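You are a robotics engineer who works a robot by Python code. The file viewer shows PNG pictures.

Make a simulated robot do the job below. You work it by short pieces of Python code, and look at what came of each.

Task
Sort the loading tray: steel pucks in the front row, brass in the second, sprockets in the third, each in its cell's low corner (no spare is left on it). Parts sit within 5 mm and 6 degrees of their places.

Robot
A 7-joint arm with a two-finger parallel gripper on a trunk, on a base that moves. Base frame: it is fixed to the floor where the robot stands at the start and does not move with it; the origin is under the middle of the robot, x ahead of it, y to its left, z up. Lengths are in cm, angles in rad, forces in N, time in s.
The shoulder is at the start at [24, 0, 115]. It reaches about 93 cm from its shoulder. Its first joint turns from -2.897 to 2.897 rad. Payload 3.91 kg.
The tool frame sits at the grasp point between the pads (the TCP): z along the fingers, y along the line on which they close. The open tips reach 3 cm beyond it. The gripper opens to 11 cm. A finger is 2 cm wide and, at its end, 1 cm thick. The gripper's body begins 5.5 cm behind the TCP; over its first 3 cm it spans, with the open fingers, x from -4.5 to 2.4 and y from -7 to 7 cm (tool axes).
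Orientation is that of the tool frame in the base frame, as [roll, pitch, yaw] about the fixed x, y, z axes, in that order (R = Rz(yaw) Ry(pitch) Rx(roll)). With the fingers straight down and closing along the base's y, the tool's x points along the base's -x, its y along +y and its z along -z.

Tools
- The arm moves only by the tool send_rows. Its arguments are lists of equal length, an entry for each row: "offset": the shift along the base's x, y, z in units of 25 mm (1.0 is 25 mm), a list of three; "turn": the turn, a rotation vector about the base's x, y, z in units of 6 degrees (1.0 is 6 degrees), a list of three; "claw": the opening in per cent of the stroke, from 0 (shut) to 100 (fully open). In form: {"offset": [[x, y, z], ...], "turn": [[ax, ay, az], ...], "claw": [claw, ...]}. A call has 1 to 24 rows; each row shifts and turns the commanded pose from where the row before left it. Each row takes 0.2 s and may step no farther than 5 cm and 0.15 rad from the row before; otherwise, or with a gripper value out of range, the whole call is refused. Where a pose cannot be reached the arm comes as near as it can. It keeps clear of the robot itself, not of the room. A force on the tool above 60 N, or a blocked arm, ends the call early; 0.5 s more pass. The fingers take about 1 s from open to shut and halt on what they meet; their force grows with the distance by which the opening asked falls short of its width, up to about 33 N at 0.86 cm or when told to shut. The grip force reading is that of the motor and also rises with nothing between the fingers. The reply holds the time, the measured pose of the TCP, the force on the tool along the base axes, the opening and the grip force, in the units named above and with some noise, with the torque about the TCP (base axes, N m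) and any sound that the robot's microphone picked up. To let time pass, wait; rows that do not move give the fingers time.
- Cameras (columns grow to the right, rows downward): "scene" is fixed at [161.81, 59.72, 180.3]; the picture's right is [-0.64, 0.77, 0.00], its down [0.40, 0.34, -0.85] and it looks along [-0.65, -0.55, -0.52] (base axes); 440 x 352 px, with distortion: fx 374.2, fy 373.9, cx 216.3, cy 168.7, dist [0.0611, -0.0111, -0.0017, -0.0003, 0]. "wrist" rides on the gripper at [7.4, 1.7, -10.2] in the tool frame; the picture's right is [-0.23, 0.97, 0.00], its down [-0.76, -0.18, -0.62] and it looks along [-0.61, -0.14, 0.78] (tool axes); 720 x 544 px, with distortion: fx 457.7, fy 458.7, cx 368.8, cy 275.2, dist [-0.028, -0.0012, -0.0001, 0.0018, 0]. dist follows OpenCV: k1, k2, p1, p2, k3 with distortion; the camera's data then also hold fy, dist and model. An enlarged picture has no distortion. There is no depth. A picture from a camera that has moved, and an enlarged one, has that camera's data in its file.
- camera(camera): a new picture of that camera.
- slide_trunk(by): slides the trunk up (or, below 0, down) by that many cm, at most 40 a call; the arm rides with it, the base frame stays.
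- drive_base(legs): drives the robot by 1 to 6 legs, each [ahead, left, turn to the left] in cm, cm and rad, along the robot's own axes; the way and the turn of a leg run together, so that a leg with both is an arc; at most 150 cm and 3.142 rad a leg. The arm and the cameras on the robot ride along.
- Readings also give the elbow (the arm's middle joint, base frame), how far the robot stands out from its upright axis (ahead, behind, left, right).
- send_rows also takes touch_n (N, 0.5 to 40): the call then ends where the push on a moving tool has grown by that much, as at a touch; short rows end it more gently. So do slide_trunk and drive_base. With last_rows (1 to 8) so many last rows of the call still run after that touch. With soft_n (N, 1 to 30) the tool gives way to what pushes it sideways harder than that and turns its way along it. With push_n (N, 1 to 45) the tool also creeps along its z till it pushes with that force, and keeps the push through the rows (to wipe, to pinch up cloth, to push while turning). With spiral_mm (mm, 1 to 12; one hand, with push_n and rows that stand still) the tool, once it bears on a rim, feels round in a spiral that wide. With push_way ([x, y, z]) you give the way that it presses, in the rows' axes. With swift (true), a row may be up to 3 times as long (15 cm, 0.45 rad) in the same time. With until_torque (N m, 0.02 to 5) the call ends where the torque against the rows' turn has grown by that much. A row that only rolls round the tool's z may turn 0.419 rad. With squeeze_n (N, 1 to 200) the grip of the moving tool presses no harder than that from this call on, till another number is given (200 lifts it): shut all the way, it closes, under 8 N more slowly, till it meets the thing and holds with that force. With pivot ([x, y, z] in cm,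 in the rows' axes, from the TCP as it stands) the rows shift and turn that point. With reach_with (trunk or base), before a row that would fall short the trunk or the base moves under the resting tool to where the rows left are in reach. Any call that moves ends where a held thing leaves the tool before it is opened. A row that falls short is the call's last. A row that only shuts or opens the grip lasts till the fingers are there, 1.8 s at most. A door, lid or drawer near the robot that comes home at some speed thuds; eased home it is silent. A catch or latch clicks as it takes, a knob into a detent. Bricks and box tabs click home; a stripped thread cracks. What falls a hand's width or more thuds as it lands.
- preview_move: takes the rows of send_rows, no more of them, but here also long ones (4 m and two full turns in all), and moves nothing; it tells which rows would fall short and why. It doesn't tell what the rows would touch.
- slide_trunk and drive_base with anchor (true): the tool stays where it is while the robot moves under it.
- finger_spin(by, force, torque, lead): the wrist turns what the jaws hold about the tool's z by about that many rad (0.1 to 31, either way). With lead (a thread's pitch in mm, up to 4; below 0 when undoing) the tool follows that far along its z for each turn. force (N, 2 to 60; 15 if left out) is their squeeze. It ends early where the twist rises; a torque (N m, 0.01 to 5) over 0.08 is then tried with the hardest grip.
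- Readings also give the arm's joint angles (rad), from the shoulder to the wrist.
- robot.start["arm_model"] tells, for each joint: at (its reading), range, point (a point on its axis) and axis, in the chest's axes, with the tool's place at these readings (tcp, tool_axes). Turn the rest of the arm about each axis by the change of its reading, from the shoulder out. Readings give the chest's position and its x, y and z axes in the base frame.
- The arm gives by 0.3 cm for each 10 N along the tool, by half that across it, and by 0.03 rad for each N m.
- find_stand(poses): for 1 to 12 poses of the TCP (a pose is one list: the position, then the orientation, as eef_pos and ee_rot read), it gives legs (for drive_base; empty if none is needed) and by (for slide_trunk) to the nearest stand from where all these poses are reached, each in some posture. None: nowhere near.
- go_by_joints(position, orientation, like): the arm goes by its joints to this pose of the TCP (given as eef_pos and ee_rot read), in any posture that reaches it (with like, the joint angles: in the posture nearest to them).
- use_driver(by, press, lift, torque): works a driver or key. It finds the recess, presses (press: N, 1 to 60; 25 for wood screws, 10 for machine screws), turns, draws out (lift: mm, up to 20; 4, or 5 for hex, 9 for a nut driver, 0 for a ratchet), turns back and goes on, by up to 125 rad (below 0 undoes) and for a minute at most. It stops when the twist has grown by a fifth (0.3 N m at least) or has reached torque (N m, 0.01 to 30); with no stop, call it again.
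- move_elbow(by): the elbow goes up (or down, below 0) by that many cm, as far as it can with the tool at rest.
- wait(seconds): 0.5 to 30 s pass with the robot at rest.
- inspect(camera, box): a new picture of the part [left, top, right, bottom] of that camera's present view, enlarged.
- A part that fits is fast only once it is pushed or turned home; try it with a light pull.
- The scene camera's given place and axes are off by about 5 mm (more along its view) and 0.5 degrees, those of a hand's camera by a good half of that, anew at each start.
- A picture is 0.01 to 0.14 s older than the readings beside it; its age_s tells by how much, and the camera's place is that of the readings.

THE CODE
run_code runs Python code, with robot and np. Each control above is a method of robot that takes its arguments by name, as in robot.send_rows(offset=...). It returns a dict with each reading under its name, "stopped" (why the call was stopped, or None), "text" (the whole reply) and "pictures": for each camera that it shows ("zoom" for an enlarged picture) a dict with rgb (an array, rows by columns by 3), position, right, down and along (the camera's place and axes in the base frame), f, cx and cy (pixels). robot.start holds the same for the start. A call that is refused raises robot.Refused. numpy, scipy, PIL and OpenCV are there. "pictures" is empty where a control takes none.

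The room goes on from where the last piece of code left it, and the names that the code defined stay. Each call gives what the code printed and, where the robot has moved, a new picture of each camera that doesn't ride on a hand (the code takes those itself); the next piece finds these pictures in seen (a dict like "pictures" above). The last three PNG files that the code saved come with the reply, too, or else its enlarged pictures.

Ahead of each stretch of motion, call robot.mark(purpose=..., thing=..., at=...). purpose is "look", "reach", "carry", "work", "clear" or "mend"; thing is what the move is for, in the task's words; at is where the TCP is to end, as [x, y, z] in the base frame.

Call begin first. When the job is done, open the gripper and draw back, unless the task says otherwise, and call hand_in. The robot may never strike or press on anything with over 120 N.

Request:
begin()

```text
The code runs in /workdir/runs/start0.
t: 0.0
eef_pos: [50.37, 32.21, 117.67]
ee_rot: [3.14, 0.0, -3.141]
ft_force: [0.2, -0.8, 0.8]
ft_torque: [0.02, -0.01, 0.0]
finger_gap: 10.98
grasp_force: 0.0
joint angles: [-1.88, 1.815, 1.121, 1.899, -1.967, -1.899, -0.143]
elbow: [16.39, 33.93, 125.27]
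trunk travel left (down, up): [-66.5, 1.7]
robot x, y, heading: [0.11, 0.04, -0.002]
stands out: [54.8, 34.0, 41.2, 34.0]
chest position: [14.04, -0.06, 114.89]
chest axes: [[1.0, 0.0, 0.0], [0.0, 1.0, 0.0], [0.0, 0.0, 1.0]]
at 0 s; pictures: scene
```

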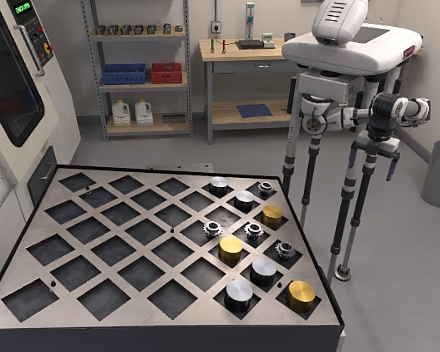

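```python
from PIL import Image
print(robot.start.keys())
print(robot.start['text'])
print(robot.start['arm_model'])
p=robot.start['pictures']['scene']
print({k:v for k,v in p.items() if k!='rgb'})
r=robot.inspect(camera='scene',box=[180,160,340,330])
z=r['pictures']['zoom']; print({k:v for k,v in z.items() if k!='rgb'}, z['rgb'].shape)
Z0=z
Image.fromarray(z['rgb']).save('z0.png')
r=robot.inspect(camera='scene',box=[0,140,360,352])
Z1=r['pictures']['zoom']
Image.fromarray(Z1['rgb']).save('z1.png')
r=robot.camera(camera='wrist')
W0=r['pictures']['wrist']; print({k:v for k,v in W0.items() if k!='rgb'})
Image.fromarray(W0['rgb']).save('w0.png')
```

```text
dict_keys(['stopped', 'text', 't', 'eef_pos', 'ee_rot', 'ft_force', 'ft_torque', 'finger_gap', 'grasp_force', 'joint angles', 'elbow', 'trunk travel left (down, up)', 'robot x, y, heading', 'stands out', 'chest position', 'chest axes', 'pictures', 'arm_model'])
t: 0.0
eef_pos: [50.37, 32.21, 117.67]
ee_rot: [3.14, 0.0, -3.141]
ft_force: [0.2, -0.8, 0.8]
ft_torque: [0.02, -0.01, 0.0]
finger_gap: 10.98
grasp_force: 0.0
joint angles: [-1.88, 1.815, 1.121, 1.899, -1.967, -1.899, -0.143]
elbow: [16.39, 33.93, 125.27]
trunk travel left (down, up): [-66.5, 1.7]
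robot x, y, heading: [0.11, 0.04, -0.002]
stands out: [54.8, 34.0, 41.2, 34.0]
chest position: [14.04, -0.06, 114.89]
chest axes: [[1.0, 0.0, 0.0], [0.0, 1.0, 0.0], [0.0, 0.0, 1.0]]
{'at': [-1.87937, 1.81514, 1.11998, 1.89962, -1.96716, -1.89927, -0.14312], 'range': [[-2.86234, 2.86234], [-1.15192, 2.16421], [-2.56563, 2.56563], [0.03491, 2.56563], [-2.86234, 2.86234], [-2.00713, 2.00713], [-3.00197, 3.00197]], 'point': [[10.0, 0.0, 10.0], [10.0, 0.0, 0.0], [6.82, 9.98, 2.61], [2.53, 33.89, 10.2], [13.35, 35.62, 15.2], [36.29, 32.32, 23.08], [36.29, 32.32, 16.08]], 'axis': [[0.0, 0.0, -1.0], [0.9527, 0.3038, 0.0], [-0.2947, 0.9244, 0.242], [0.3489, 0.3399, -0.8734], [0.9371, -0.1348, 0.3219], [-0.1424, -0.9898, 0.0001], [-0.0008, 0.0, -1.0]], 'slides': [False, False, False, False, False, False, False], 'tcp': [36.28, 32.32, 2.58], 'tool_axes': [[-1.0, -0.0002, 0.0008], [-0.0002, 1.0, 0.0], [-0.0008, 0.0, -1.0]]}
{'position': array([161.81,  59.72, 180.3 ]), 'right': array([-0.6409,  0.7676,  0.    ]), 'down': array([ 0.4015,  0.3353, -0.8523]), 'along': array([-0.6542, -0.5462, -0.5231]), 'f': 374.2, 'cx': 216.3, 'cy': 168.7, 'fy': 373.9, 'dist': array([ 0.0611, -0.0111, -0.0017, -0.0003,  0.    ]), 'model': 'radial', 'age_s': 0.027}
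{'position': array([161.81,  59.72, 180.3 ]), 'right': array([-0.6409,  0.7676,  0.    ]), 'down': array([ 0.4015,  0.3353, -0.8523]), 'along': array([-0.6542, -0.5462, -0.5231]), 'f': 778.1, 'cx': 129.8, 'cy': 18.1, 'age_s': 0.027} (351, 440, 3)
{'position': array([ 42.93,  34.08, 127.84]), 'right': array([2.279e-01, 9.737e-01, 6.000e-04]), 'down': array([ 0.7615, -0.1786,  0.623 ]), 'along': array([ 0.6066, -0.1415, -0.7823]), 'f': 457.7, 'cx': 368.8, 'cy': 275.2, 'fy': 458.7, 'dist': array([-0.028 , -0.0012, -0.0001,  0.0018,  0.    ]), 'model': 'radial', 'age_s': 0.047}
at 0 s; pictures: z0.png, z1.png, w0.png
```

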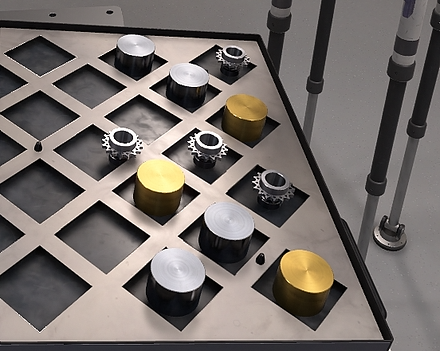

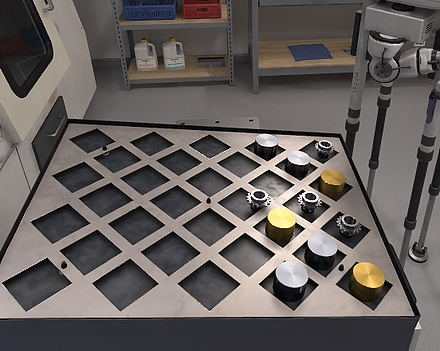

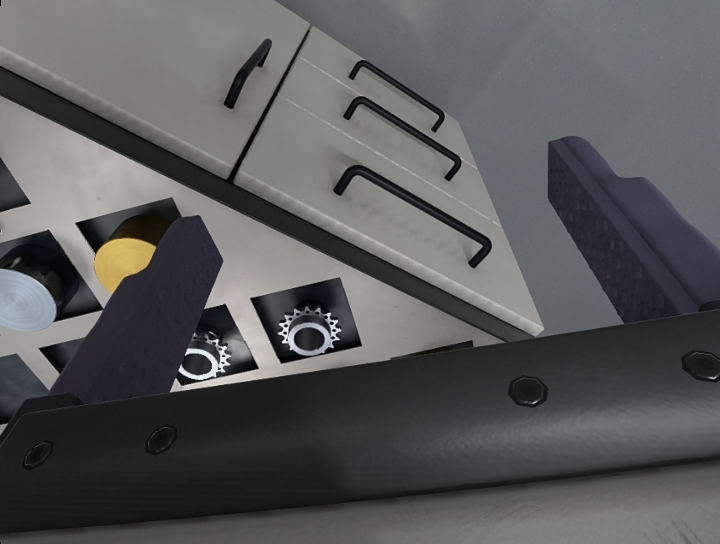

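```python
ZS={}
for n,b in dict(a=[195,165,295,245],b=[195,205,315,301],c=[210,245,340,349]).items():
    r=robot.inspect(camera='scene',box=b)
    z=r['pictures']['zoom']; ZS[n]=z; print(n,{k:v for k,v in z.items() if k in('f','cx','cy')}, z['rgb'].shape)
    Image.fromarray(z['rgb']).resize((z['rgb'].shape[1]*2,z['rgb'].shape[0]*2),Image.LANCZOS).save(f'z{n}.png')
```

```text
a {'f': 1640.2, 'cx': 94.4, 'cy': 16.3} (351, 440, 3)
b {'f': 1375.9, 'cx': 78.3, 'cy': -133.3} (351, 440, 3)
c {'f': 1276.0, 'cx': 21.4, 'cy': -258.4} (351, 440, 3)
at 0 s; pictures: za.png, zb.png, zc.png
```

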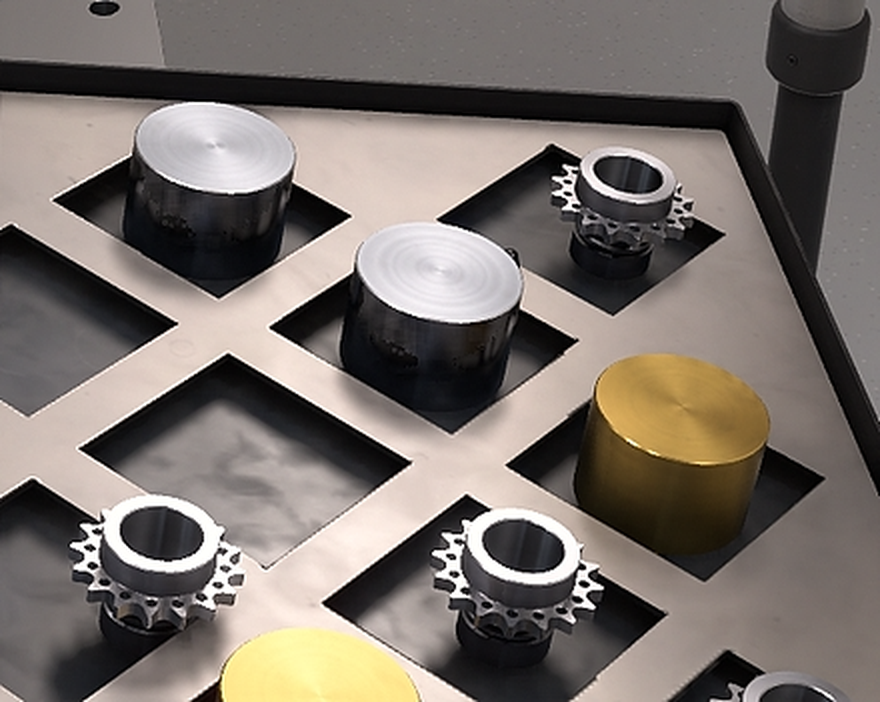

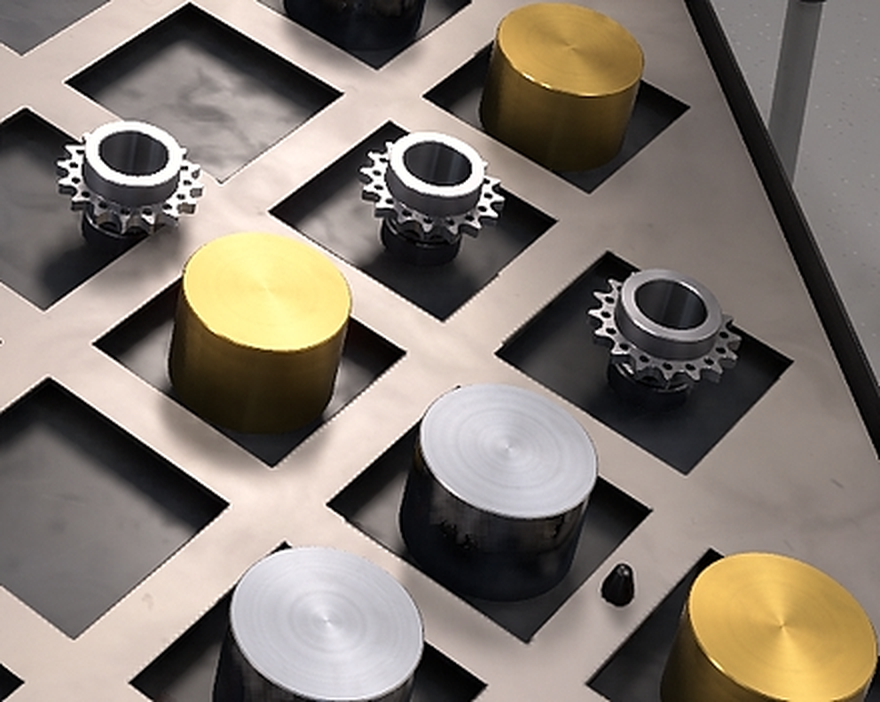

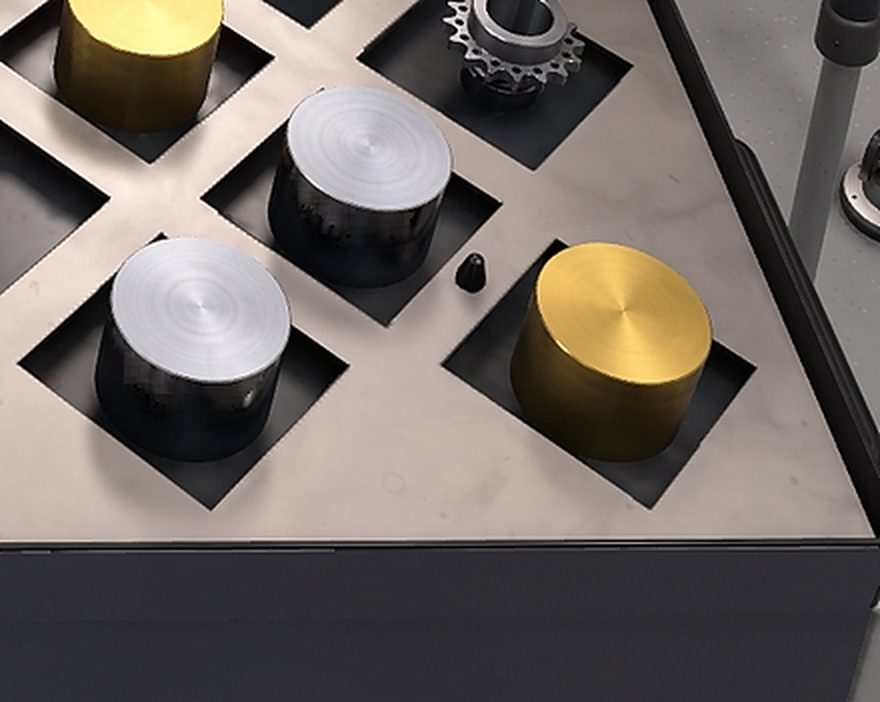

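```python
import cv2
from scipy.optimize import least_squares
from scipy.spatial.transform import Rotation as Rot
def camR(c):
    R=np.array([c['right'],c['down'],c['along']],float)
    U,S,Vt=np.linalg.svd(R); return U@Vt
def proj(c,P,dR=None,dt=None):
    P=np.atleast_2d(P); R=camR(c); pos=np.array(c['position'],float)
    q=(P-pos)@R.T
    if dt is not None: q=q-dt
    if dR is not None: q=q@Rot.from_rotvec(dR).as_matrix()
    x=q[:,0]/q[:,2]; y=q[:,1]/q[:,2]
    if 'dist' in c and c['dist'] is not None:
        k1,k2,p1,p2,k3=c['dist']; r2=x*x+y*y; k=1+k1*r2+k2*r2**2+k3*r2**3
        x,y=x*k+2*p1*x*y+p2*(r2+2*x*x), y*k+p1*(r2+2*y*y)+2*p2*x*y
    return np.stack([c['f']*x+c['cx'],c.get('fy',c['f'])*y+c['cy']],1)
# corners: F front, B back, L (c small), N (c large)
obs=[]
def add(cam,s,cell,**k):
    for n,p in k.items(): obs.append((cam,cell,n,(np.array(p)+0.5)/s-0.5))
a,b,c=ZS['a'],ZS['b'],ZS['c']
add(a,2,(0,0),L=(552,144),F=(725,234),N=(613,315),B=(438,219))
add(a,2,(2,0),B=(53,200),F=(351,215),N=(219,297))
add(a,2,(1,0),B=(270,327),F=(578,340),N=(453,433))
add(a,2,(0,1),B=(507,465),F=(825,478),N=(705,581))
add(a,2,(2,1),B=(80,448),L=(228,353),F=(412,462),N=(264,568))
add(a,2,(1,1),B=(324,604),L=(467,494),F=(668,614))
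add(a,2,(3,0),L=(13,226),F=(178,323),N=(28,415))
add(b,2,(1,1),B=(271,213),L=(390,121),F=(557,220),N=(444,321))
add(b,2,(0,2),B=(496,353),L=(609,250),F=(794,361),N=(687,473))
add(b,2,(2,2),B=(93,343),F=(407,352),N=(273,466))
add(b,2,(1,2),B=(328,504),F=(652,510),N=(527,642))
add(b,2,(3,2),L=(50,377),F=(229,504),N=(75,638))
add(c,2,(2,3),B=(18,363),L=(161,233),F=(350,366),N=(211,510))
add(c,2,(0,3),B=(442,364),L=(557,238),F=(757,368),N=(651,509))
add(W0,1,(0,2),L=(251,298),F=(339,277),N=(361,346),B=(279,363))
add(W0,1,(0,1),L=(76,222),F=(172,197))
add(W0,1,(1,1),F=(225,303),N=(257,368))
add(W0,1,(1,0),F=(49,230))
add(W0,1,(0,3),F=(472,341))
# tray frame: X back (up the rows), Y lateral (c grows), Z normal
def cellxy(cell,P,Q): r,cc=cell; return np.array([r*Q,(cc+0.5*(r%2))*P,0])
CO=dict(F=(-1,0),B=(1,0),L=(0,-1),N=(0,1))
def res(x):
    R=Rot.from_rotvec(x[3:6]).as_matrix(); out=[]
    for cam,cell,n,p in obs:
        l=cellxy(cell,x[6],x[7])+np.array([CO[n][0]*x[8],CO[n][1]*x[9],0])
        e=proj(cam,x[:3]+R@l)[0]-p
        out+=list(e)
    return np.array(out)
s=least_squares(res,[60,-20,90,0,0,-0.8,16,8,6,6])
print(s.x, np.sqrt(np.mean(s.fun**2))); R=Rot.from_rotvec(s.x[3:6]).as_matrix(); print(R, Rot.from_matrix(R).as_euler('ZYX',degrees=True))
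print(np.round(s.fun.reshape(-1,2),1)[-14:])
X0=s.x
```

```text
[ 5.14109914e+01 -7.86350067e+00  9.06115369e+01 -5.10526068e-02
 -1.28835379e-01 -7.78631227e-01  1.83194797e+01  9.20877747e+00
  7.13831292e+00  7.03628525e+00] 2.7613981454840832
[[ 0.70446543  0.70308438 -0.09695775]
 [-0.69684277  0.71110439  0.09349177]
 [ 0.13467969  0.00170258  0.99088772]] [-44.6883325   -7.74009828   0.09844786]
[[ 1.7  1.9]
 [ 2.4  2.7]
 [ 3.   2.1]
 [ 1.9  1.2]
 [-7.5  3.6]
 [-7.4  2.4]
 [-6.4  2.1]
 [-4.4  4.2]
 [-7.9  5.6]
 [-9.4  3.8]
 [-7.2  4.7]
 [-5.8  4.3]
 [-8.2  4.8]
 [-6.6  0.4]]
at 0 s; pictures: none, as the robot has not moved
```

```python
for n,b in dict(d=[40,155,190,275],e=[0,225,160,352],f=[260,0,440,352]).items():
    r=robot.inspect(camera='scene',box=b)
    z=r['pictures']['zoom']; ZS[n]=z; print(n,{k:v for k,v in z.items() if k in('f','cx','cy')}, z['rgb'].shape)
    Image.fromarray(z['rgb']).resize((z['rgb'].shape[1]*2,z['rgb'].shape[0]*2),Image.LANCZOS).save(f'z{n}.png')
```

```text
d {'f': 1096.2, 'cx': 513.1, 'cy': 40.1} (351, 440, 3)
e {'f': 1044.0, 'cx': 593.3, 'cy': -155.0} (351, 440, 3)
f {'f': 377.4, 'cx': 208.6, 'cy': 167.8} (351, 440, 3)
at 0 s; pictures: zd.png, ze.png, zf.png
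```

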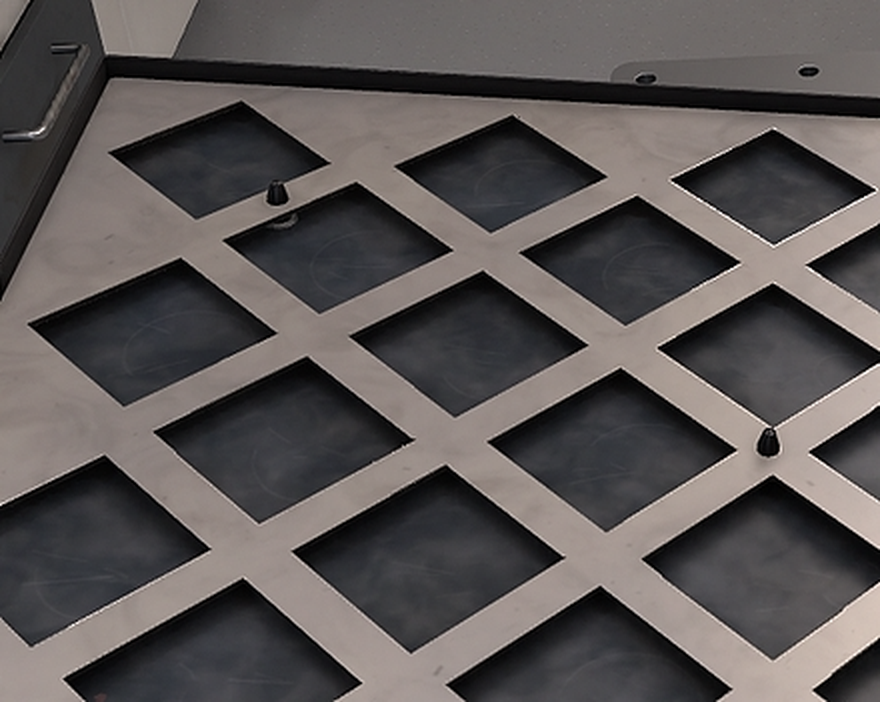

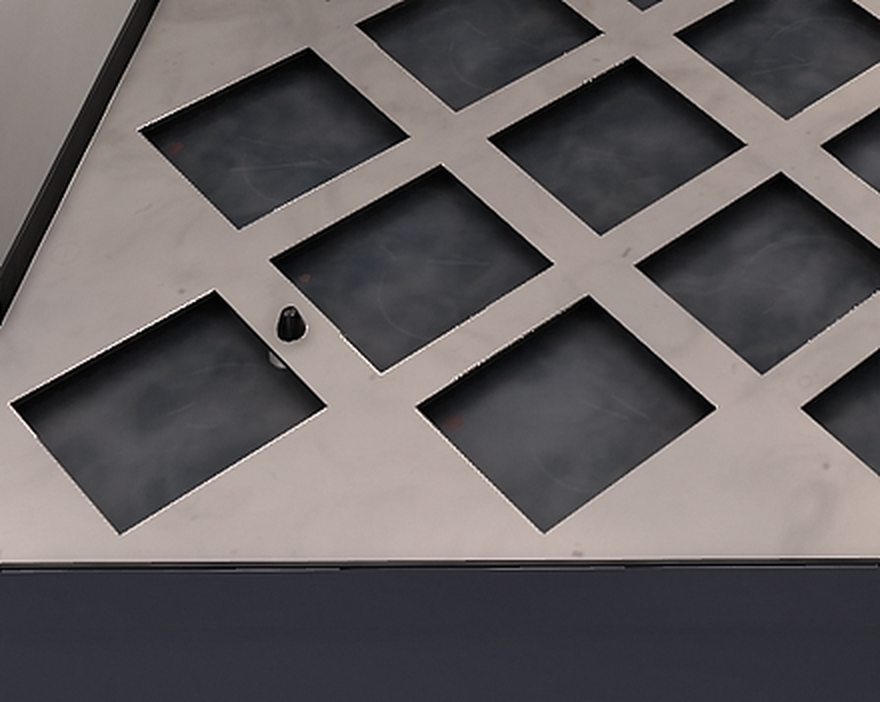

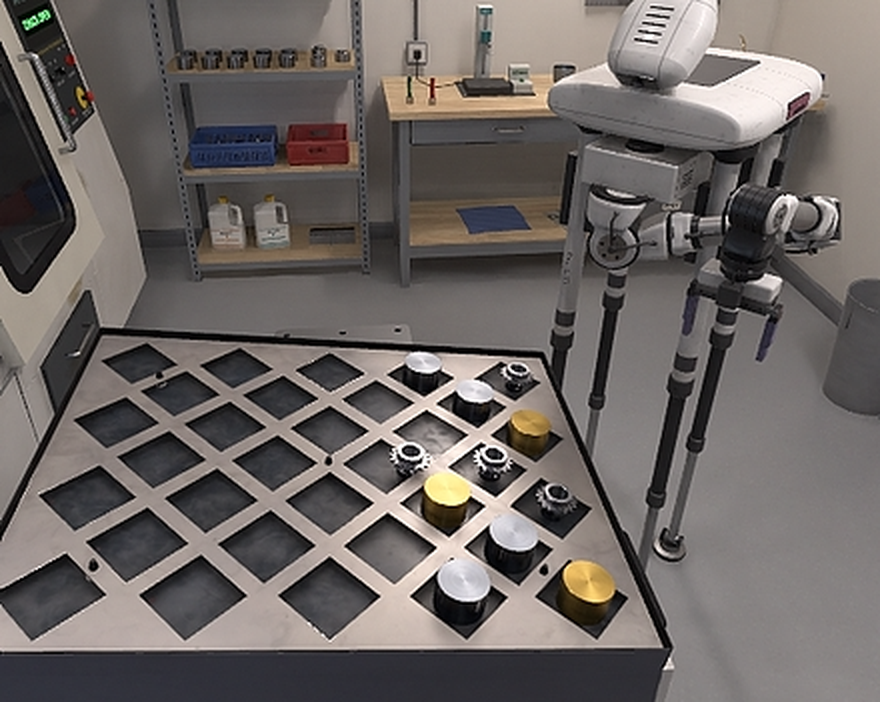

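```python
d,e=ZS['d'],ZS['e']
add(d,2,(8,0),B=(108,153),L=(243,101),F=(331,163),N=(198,219))
add(d,2,(6,0),B=(394,165),L=(515,115),F=(607,176),N=(492,232))
add(d,2,(4,0),B=(670,180),L=(774,128),N=(775,245))
add(d,2,(8,1),B=(27,324),L=(182,258),F=(277,333),N=(125,407))
add(d,2,(6,1),B=(349,336),L=(484,270),F=(589,345),N=(457,417))
add(e,2,(8,3),B=(9,404),L=(215,290),F=(327,407),N=(120,535))
add(e,2,(6,3),B=(416,407),L=(589,294),F=(717,408),N=(546,534))
add(e,2,(8,2),B=(137,130),L=(310,47),F=(410,136),N=(238,230))
def res(x):
    R=Rot.from_rotvec(x[3:6]).as_matrix(); out=[]
    for cam,cell,n,p in obs:
        l=cellxy(cell,x[6],x[7])+np.array([CO[n][0]*x[8],CO[n][1]*x[9],0])
        k=x[16:22] if cam is W0 else x[10:16]
        out+=list((proj(cam,x[:3]+R@l,k[:3],k[3:])[0]-p)/0.7)
    out+=list(x[10:13]/0.006)+list(x[13:16]/0.5)+list(x[16:19]/0.0035)+list(x[19:22]/0.25)
    return np.array(out)
s=least_squares(res,list(X0)+[0]*12)
np.set_printoptions(precision=3,suppress=True,linewidth=150)
print(s.x, np.sqrt(np.mean(s.fun**2))); TR=Rot.from_rotvec(s.x[3:6]).as_matrix(); TO=s.x[:3].copy(); print(TR, Rot.from_matrix(TR).as_euler('ZYX',degrees=True))
print(np.sqrt(np.diag(np.linalg.inv(s.jac.T@s.jac))))
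X1=s.x.copy()
def ray(c,p,dR=None,dt=None):
    p=np.array(p,float).reshape(-1,1,2)
    K=np.array([[c['f'],0,c['cx']],[0,c.get('fy',c['f']),c['cy']],[0,0,1]])
    u=cv2.undistortPoints(p,K,np.array(c.get('dist',np.zeros(5)),float)).reshape(-1,2)
    q=np.c_[u,np.ones(len(u))]
    if dR is not None: q=q@Rot.from_rotvec(dR).as_matrix().T
    R=camR(c); o=np.array(c['position'],float)+(0 if dt is None else dt@R)
    return o,q@R
def hit(c,p,P0,n,dR=None,dt=None):
    o,v=ray(c,p,dR,dt); t=((np.array(P0)-o)@n)/(v@n); return o+v*t[:,None]
sk=X1[10:16]; wk=X1[16:22]
print('foot',hit(ZS['f'],[(335,274)],[0,0,1.5],np.array([0,0,1.]),sk[:3],sk[3:]))
print('floor plate',hit(ZS['f'],[(205,163),(138,165)],[0,0,1.5],np.array([0,0,1.]),sk[:3],sk[3:]))
H=hit(ZS['f'],[(271,180),(333,324),(52,167)],TO,TR[:,2],sk[:3],sk[3:]); print(H,(H-TO)@TR)
H=hit(W0,[(0,95),(510,342),(543,333),(0,68)],TO,TR[:,2],wk[:3],wk[3:]); print(H,(H-TO)@TR)
Rt=TR@np.diag([-1,1,-1.]); eul=Rot.from_matrix(Rt).as_euler('xyz'); print(eul)
cells=[(0,0),(0,1),(0,2),(0,3),(1,0),(1,1),(1,2),(2,0),(2,1),(2,2),(2,3),(3,1)]
poses=[list(TO+TR@(cellxy(k,X1[6],X1[7])+[0,0,4]))+list(eul) for k in cells]
r=robot.find_stand(poses=[[float(v) for v in p] for p in poses]); print(r['text'])
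```

```text
[51.178 -6.763 90.471 -0.047 -0.117 -0.785 18.271  9.119  7.064  7.075 -0.004  0.008  0.002  0.004 -0.033 -0.005  0.     0.    -0.003  0.002 -0.003
  0.008] 0.6270714186913812
[[ 0.701  0.708 -0.088]
 [-0.702  0.707  0.086]
 [ 0.123  0.001  0.992]] [-45.055  -7.055   0.08 ]
[0.294 0.37  0.395 0.004 0.004 0.003 0.086 0.041 0.033 0.036 0.003 0.003 0.004 0.408 0.383 0.481 0.003 0.003 0.003 0.238 0.247 0.238]
foot [[-14.901  16.352   1.5  ]]
floor plate [[ -65.813 -131.094    1.5  ]
 [ -24.224 -175.78     1.5  ]]
[[ 38.616  -6.071  89.3  ]
 [ 89.393  44.681  89.395]
 [101.844 -70.861 100.502]] [[-9.437 -8.401  0.   ]
 [-9.476 63.39   0.   ]
 [81.777 -9.419 -0.   ]]
[[47.074  1.381 89.403]
 [86.632 41.534 89.424]
 [86.369 45.557 89.052]
 [45.253  2.659 89.131]] [[ -8.729   2.849  -0.   ]
 [ -9.197  59.213   0.   ]
 [-12.254  61.869  -0.   ]
 [-10.937   2.463   0.   ]]
[3.14  0.123 2.355]
legs: [[22.5, 37.5, 0.0]]
by: 0.0
at 0 s; pictures: scene
```

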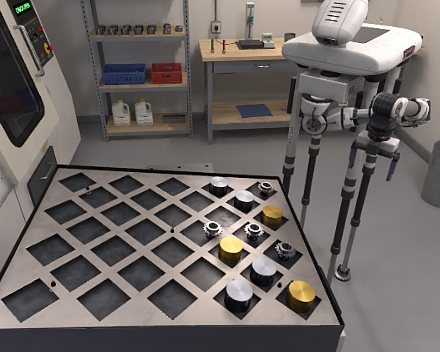

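```python
import itertools
state={(0,0):'K',(0,1):'B',(0,2):'K',(0,3):'B',(1,0):'S',(1,1):'K',(1,2):'S',(2,0):'S',(2,2):'B',(2,3):'S',(3,1):'K'}
want={0:'S',1:'B',2:'K'}
xy=lambda k: cellxy(k,18.27,9.13)
best=[]
def rec(st,hole,pos,cost,seq):
    if not st: best.append((cost,seq)); return
    if hole[0]>2: return
    for k,v in st.items():
        if v==want[hole[0]]:
            s2=dict(st); del s2[k]
            rec(s2,k,xy(hole),cost+np.linalg.norm(xy(k)-pos)+np.linalg.norm(xy(k)-xy(hole)),seq+[(k,hole)])
rec(state,(2,1),np.array([-11,54,0]),0,[])
best.sort(); 
for q in best[:4]: print(q)
dX,dY=-62+41.0,22+31.4
ch=np.array([(dX+dY),(dY-dX)])*np.sqrt(.5); th=-np.pi/4
cs,sn=np.cos(-th/2),np.sin(-th/2)
v=np.array([[cs,-sn],[sn,cs]])@ch/(np.sin(th/2)/(th/2)); print(ch,v)
endtcp=np.r_[ch+np.array([[np.cos(th),-np.sin(th)],[np.sin(th),np.cos(th)]])@[50.3,32.2],117.7]
robot.mark(purpose='reach',thing='loading tray',at=[float(t) for t in endtcp])
r=robot.drive_base(legs=[[float(v[0]),float(v[1]),float(th)]]); print(r['text']); print(r['pictures'].keys())
LAST=r
W1=robot.camera(camera='wrist')['pictures']['wrist']; print({k:v for k,v in W1.items() if k!='rgb'})
Image.fromarray(W1['rgb']).save('w1.png')
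```

```text
(np.float64(454.95613944766063), [((0, 0), (2, 1)), ((1, 0), (0, 0)), ((0, 1), (1, 0)), ((2, 0), (0, 1)), ((1, 1), (2, 0)), ((2, 2), (1, 1)), ((0, 2), (2, 2)), ((1, 2), (0, 2)), ((0, 3), (1, 2)), ((2, 3), (0, 3)), ((3, 1), (2, 3))])
(np.float64(467.22509337969717), [((1, 1), (2, 1)), ((0, 1), (1, 1)), ((2, 0), (0, 1)), ((0, 0), (2, 0)), ((1, 0), (0, 0)), ((2, 2), (1, 0)), ((0, 2), (2, 2)), ((1, 2), (0, 2)), ((0, 3), (1, 2)), ((2, 3), (0, 3)), ((3, 1), (2, 3))])
(np.float64(477.8066639624204), [((0, 0), (2, 1)), ((1, 0), (0, 0)), ((0, 1), (1, 0)), ((2, 0), (0, 1)), ((0, 2), (2, 0)), ((1, 2), (0, 2)), ((0, 3), (1, 2)), ((2, 3), (0, 3)), ((1, 1), (2, 3)), ((2, 2), (1, 1)), ((3, 1), (2, 2))])
(np.float64(478.81115780653147), [((0, 2), (2, 1)), ((1, 2), (0, 2)), ((0, 3), (1, 2)), ((2, 3), (0, 3)), ((1, 1), (2, 3)), ((2, 2), (1, 1)), ((0, 0), (2, 2)), ((1, 0), (0, 0)), ((0, 1), (1, 0)), ((2, 0), (0, 1)), ((3, 1), (2, 0))])
[22.91  52.609] [ 1.061 58.873]
t: 5.1
eef_pos: [81.08, 39.59, 117.57]
ee_rot: [-3.141, 0.0, 2.357]
ft_force: [0.2, -0.3, -0.3]
ft_torque: [0.03, 0.0, 0.01]
finger_gap: 10.98
grasp_force: 0.1
joint angles: [-1.88, 1.815, 1.121, 1.899, -1.967, -1.899, -0.143]
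elbow: [58.48, 64.6, 125.18]
trunk travel left (down, up): [-66.5, 1.7]
robot x, y, heading: [22.56, 52.21, -0.788]
stands out: [54.8, 34.0, 41.1, 34.0]
chest position: [32.55, 42.27, 114.96]
chest axes: [[0.7084, -0.7058, 0.0002], [0.7058, 0.7084, 0.0004], [-0.0005, -0.0001, 1.0]]
dict_keys([])
{'position': array([ 77.35,  45.95, 127.92]), 'right': array([ 0.848,  0.53 , -0.001]), 'down': array([ 0.414, -0.663,  0.623]), 'along': array([ 0.33 , -0.529, -0.782]), 'f': 457.7, 'cx': 368.8, 'cy': 275.2, 'fy': 458.7, 'dist': array([-0.028, -0.001, -0.   ,  0.002,  0.   ]), 'model': 'radial', 'age_s': 0.037}
at 5 s; pictures: scene, w1.png
```

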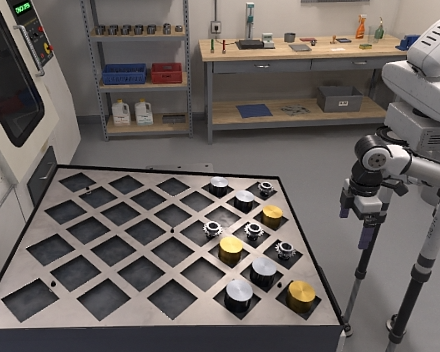

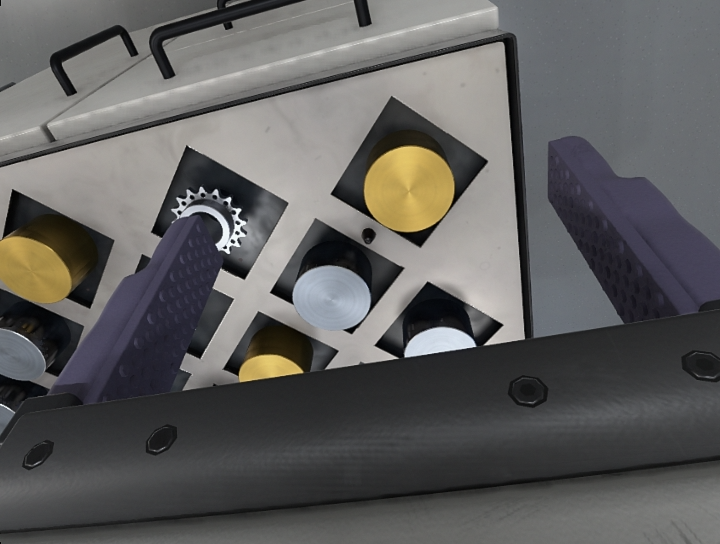

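```python
WZ={}
for n,b in dict(a=[260,85,540,297],b=[130,135,310,271]).items():
    z=robot.inspect(camera='wrist',box=b)['pictures']['zoom']; WZ[n]=z; print(n,{k:v for k,v in z.items() if k!='rgb'}, z['rgb'].shape)
    Image.fromarray(z['rgb']).save(f'wz{n}.png')
SZ={}
for k in cells:
    P=TO+TR@(cellxy(k,X1[6],X1[7])+[0,0,1.5]); p=proj(seen['scene'],P,sk[:3],sk[3:])[0]
    z=robot.inspect(camera='scene',box=[int(p[0]-35),int(p[1]-28),int(p[0]+35),int(p[1]+28)])['pictures']['zoom']; SZ[k]=z
print(z['f'],z['rgb'].shape)
m=np.vstack([np.hstack([SZ[(0,0)]['rgb'],SZ[(0,2)]['rgb']]),np.hstack([SZ[(1,1)]['rgb'],SZ[(3,1)]['rgb']])])
Image.fromarray(m).resize((1320,1053),Image.LANCZOS).save('m.png')
```

```text
a {'position': array([ 77.35,  45.95, 127.92]), 'right': array([ 0.848,  0.53 , -0.001]), 'down': array([ 0.414, -0.663,  0.623]), 'along': array([ 0.33 , -0.529, -0.782]), 'f': 1168.6, 'cx': 280.2, 'cy': 489.4, 'age_s': 0.037} (546, 720, 3)
b {'position': array([ 77.35,  45.95, 127.92]), 'right': array([ 0.848,  0.53 , -0.001]), 'down': array([ 0.414, -0.663,  0.623]), 'along': array([ 0.33 , -0.529, -0.782]), 'f': 1798.3, 'cx': 951.2, 'cy': 559.6, 'age_s': 0.037} (546, 720, 3)
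2350.5 (351, 440, 3)
at 5 s; pictures: wza.png, wzb.png, m.png
```

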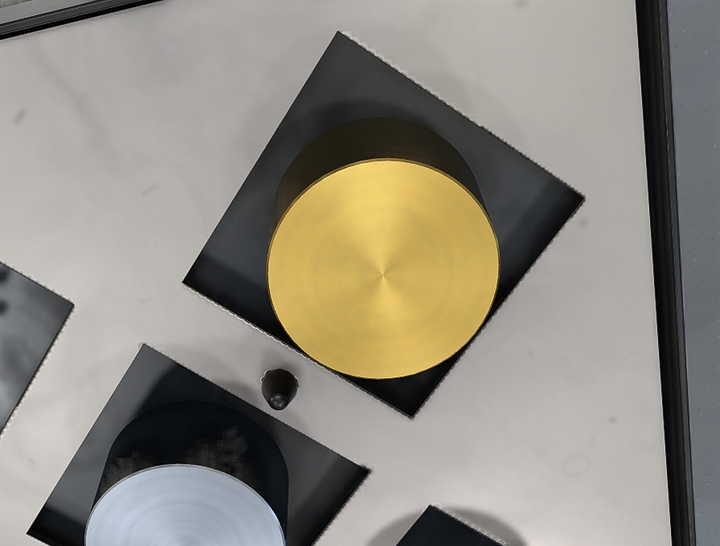

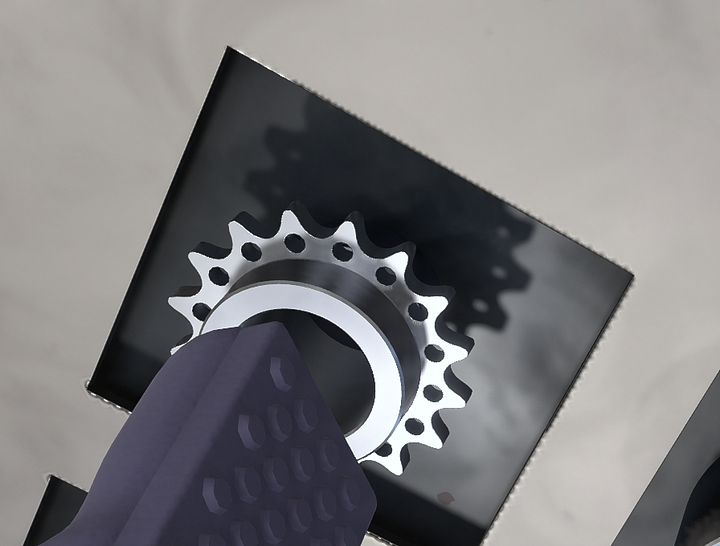

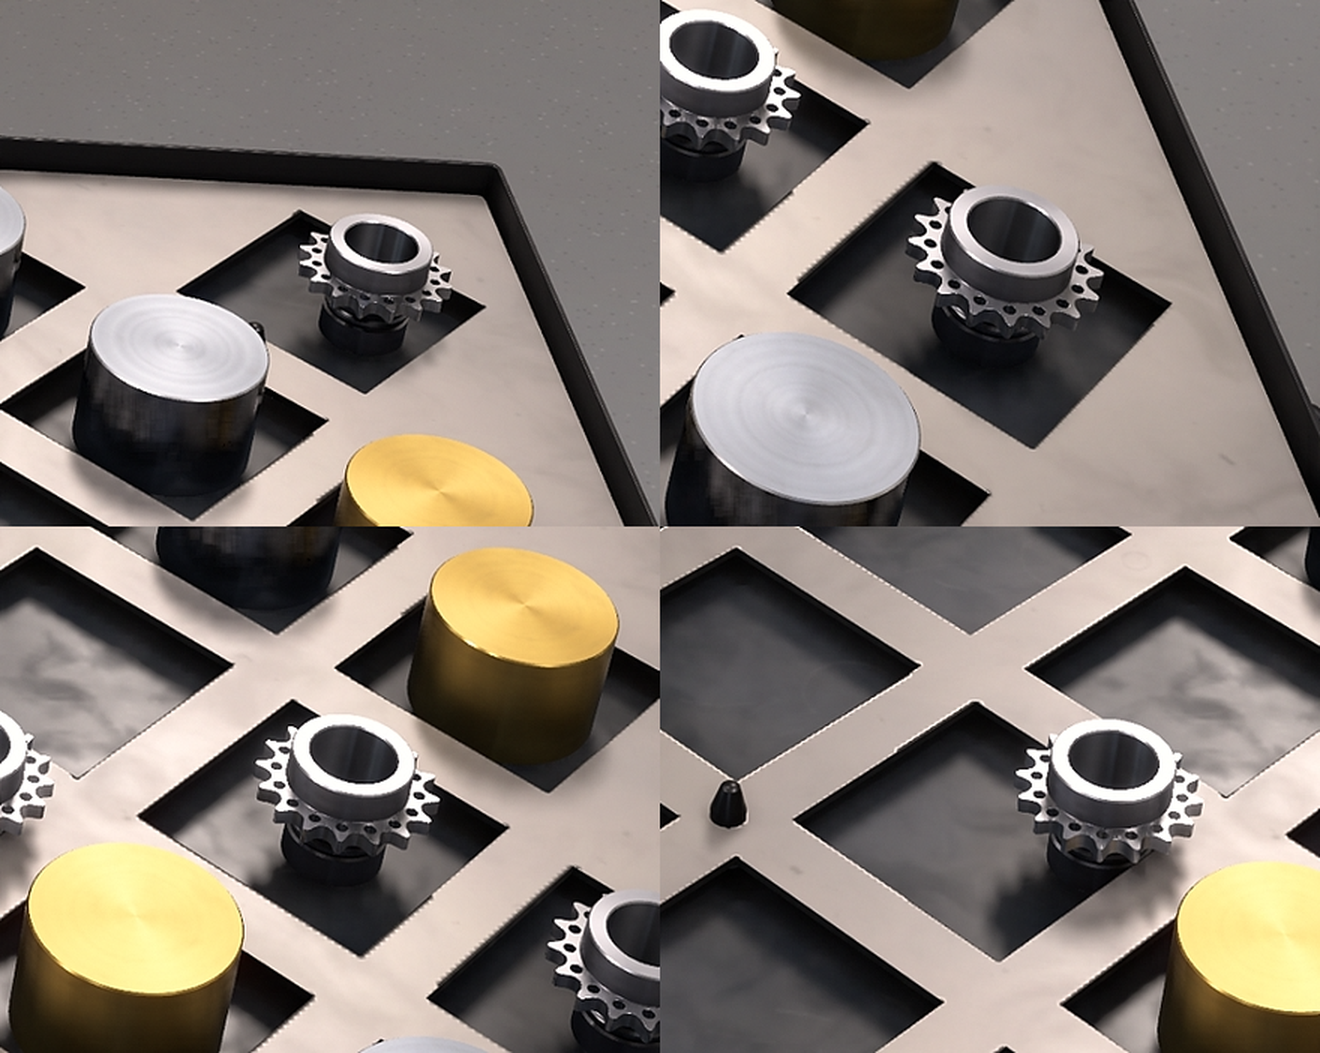

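```python
from scipy.ndimage import map_coordinates, gaussian_filter
add(W1,1,(0,3),F=(391,96),N=(488,161),B=(421,247),L=(331,194))
add(W1,1,(0,2),F=(187,146),N=(288,203),B=(245,279),L=(151,231))
add(W1,1,(1,2),F=(315,218),N=(404,267),L=(270,292))
add(W1,1,(2,3),F=(428,281),N=(503,324),L=(374,345))
add(W1,1,(0,1),F=(13,190),N=(113,239),B=(90,307))
iswrist=lambda c: abs(c['position'][2]-180.3)>1
def kk(c,x=None):
    x=X1 if x is None else x
    k=x[16:22] if iswrist(c) else x[10:16]; return k[:3],k[3:]
def res(x):
    R=Rot.from_rotvec(x[3:6]).as_matrix(); out=[]
    for cam,cell,n,p in obs:
        l=cellxy(cell,x[6],x[7])+np.array([CO[n][0]*x[8],CO[n][1]*x[9],0])
        out+=list((proj(cam,x[:3]+R@l,*kk(cam,x))[0]-p)/0.7)
    out+=list(x[10:13]/0.006)+list(x[13:16]/0.5)+list(x[16:19]/0.0035)+list(x[19:22]/0.25)
    return np.array(out)
s=least_squares(res,X1); X1=s.x.copy()
TR=Rot.from_rotvec(s.x[3:6]).as_matrix(); TO=s.x[:3].copy()
print(s.x, np.sqrt(np.mean(s.fun**2)), Rot.from_matrix(TR).as_euler('ZYX',degrees=True))
print(np.sqrt(np.diag(np.linalg.inv(s.jac.T@s.jac))))
T2B=lambda l: TO+np.asarray(l,float)@TR.T
B2T=lambda p: (np.asarray(p,float)-TO)@TR
def pj(c,l): return proj(c,T2B(l),*kk(c))
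def hz(c,p,z): return B2T(hit(c,p,T2B([0,0,z]),TR[:,2],*kk(c)))
def tri(lst):
    A=np.zeros((3,3)); b=np.zeros(3); rs=[]
    for c,p in lst:
        o,v=ray(c,p,*kk(c)); v=v[0]/np.linalg.norm(v[0]); M=np.eye(3)-np.outer(v,v); A+=M; b+=M@o; rs.append((o,M))
    P=np.linalg.solve(A,b); return B2T(P),[round(float(np.linalg.norm(M@(P-o))),3) for o,M in rs]
h=lambda p,s=2:(np.array(p)+.5)/s-.5
print('brass03',tri([(ZS['c'],h((623,311))),(WZ['a'],(382,274))]))
print('steel12',tri([(ZS['c'],h((369,147))),(W1,(331,298))]))
print('brass01',tri([(ZS['a'],h((682,407))),(W1,(33,270))]))
print('steel10',tri([(ZS['a'],h((438,271))),(W0,(19,301))]))
```

```text
[51.137 -7.086 90.3   -0.044 -0.115 -0.783 18.333  9.142  7.08   7.096 -0.006  0.007 -0.002 -0.212 -0.17  -0.137  0.     0.    -0.001 -0.176 -0.052
  0.028] 0.6788435665356919 [-44.928  -6.885   0.215]
[0.106 0.085 0.362 0.003 0.003 0.003 0.068 0.033 0.027 0.029 0.003 0.002 0.003 0.331 0.333 0.401 0.002 0.002 0.003 0.146 0.204 0.193]
brass03 (array([-0.102, 54.984,  3.432]), [0.026, 0.026])
steel12 (array([ 9.042, 45.774,  3.35 ]), [0.017, 0.017])
brass01 (array([ 0.032, 18.341,  3.442]), [0.018, 0.018])
steel10 (array([9.084, 9.332, 3.43 ]), [0.132, 0.132])
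at 5 s; pictures: none, as the robot has not moved
```

```python
def gray(c):
    if '_g' not in c: c['_g']=gaussian_filter(c['rgb'].astype(float).mean(2),0.8)
    return c['_g']
def circ(x,y,z,r,a): return np.c_[x+r*np.cos(a),y+r*np.sin(a),np.full(len(a),z)]
def edge_search(c,p,n,w,sign):
    g=gray(c); t=np.arange(-w,w+.01,.25)
    S=p[:,None,:]+n[:,None,:]*t[None,:,None]
    I=map_coordinates(g,[S[...,1],S[...,0]],order=1,mode='nearest')
    D=(I[:,4:]-I[:,:-4]); D=np.abs(D) if sign==0 else D*sign
    i=D.argmax(1); st=D.max(1); q=p+n*t[i+2][:,None]
    H,W=g.shape; ok=(q[:,0]>2)&(q[:,0]<W-3)&(q[:,1]>2)&(q[:,1]<H-3)&(i>0)&(i<D.shape[1]-1)
    return q,st*ok
def circle_fit(cams,x0,free=(0,1,2,3),w=(0.5,0.2,0.1),sign=-1,thr=6,arange=None):
    x=np.array(x0,float)
    for ww in w:
        E=[]
        for j,c in enumerate(cams):
            a=np.linspace(0,2*np.pi,90,endpoint=False) if arange is None else np.linspace(*arange[j],40)
            p=pj(c,circ(*x,a)); p2=pj(c,circ(x[0],x[1],x[2],x[3]+.1,a)); n=p2-p; sc=np.linalg.norm(n,axis=1).mean()*10; n/=np.linalg.norm(n,axis=1)[:,None]
            q,st=edge_search(c,p,n,max(2.5,ww*sc),sign); E.append((c,q[st>thr]))
        def f(y):
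            xx=x.copy(); xx[list(free)]=y
            return np.concatenate([np.linalg.norm(hz(c,q,xx[2])[:,:2]-xx[:2],axis=1)-xx[3] for c,q in E if len(q)])
        s=least_squares(f,x[list(free)],loss='cauchy',f_scale=ww/5); x[list(free)]=s.x
    return x,float(np.median(np.abs(s.fun))),len(s.fun)
def overlay(c,circles,scale=1,lines=()):
    im=cv2.resize(c['rgb'],None,fx=scale,fy=scale,interpolation=cv2.INTER_CUBIC); im=np.ascontiguousarray((255*(im/255.)**0.6).astype(np.uint8))
    for k in circles:
        for p in pj(c,circ(*k,np.linspace(0,2*np.pi,60))): cv2.circle(im,tuple(int(round(v)) for v in (p+.5)*scale-.5),1,(255,0,0),-1)
    for A,B in lines:
        for p in pj(c,np.linspace(A,B,25)): cv2.circle(im,tuple(int(round(v)) for v in (p+.5)*scale-.5),1,(0,255,0),-1)
    return im
print('b03',circle_fit([WZ['a'],SZ[(0,3)]],[-.1,55,3.43,3.5]))
print('s12',circle_fit([W1,SZ[(1,2)]],[9.1,45.8,3.43,3.5]))
k02=tri([(SZ[(0,2)],h((1015-660,230),1.5)),(WZ['b'],(298,378))]); print(k02)
kb=circle_fit([WZ['b'],W0,SZ[(0,2)]],list(k02[0])+[1.45],sign=1,w=(.3,.15,.1)); print('bore',kb)
ko=circle_fit([WZ['b'],W0,SZ[(0,2)]],list(kb[0][:3])+[1.95],sign=-1,w=(.25,.15,.1)); print('hub',ko)
x,y,z,rr=ko[0]
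ims=[overlay(SZ[(0,2)],[ko[0],kb[0],(x,y,-1.6,2.0)],2),overlay(SZ[(0,3)],[(-.1,55,3.43,3.5),(-.1,55,-1.6,3.5)],2)]
Image.fromarray(np.hstack(ims)).save('o.png')
Image.fromarray(overlay(SZ[(3,1)],[],3)).save('o2.png')
```

```text
b03 (array([-0.102, 55.003,  3.499,  3.712]), 0.010454631606532816, 154)
s12 (array([ 9.086, 45.818,  3.38 ,  3.744]), 0.023603538286122827, 145)
(array([-0.449, 36.646,  3.314]), [0.058, 0.058])
bore (array([-0.446, 36.653,  3.272,  1.653]), 0.025718992343741087, 230)
hub (array([-0.417, 36.634,  3.264,  2.259]), 0.024009542126844252, 185)
at 5 s; pictures: o.png, o2.png
```

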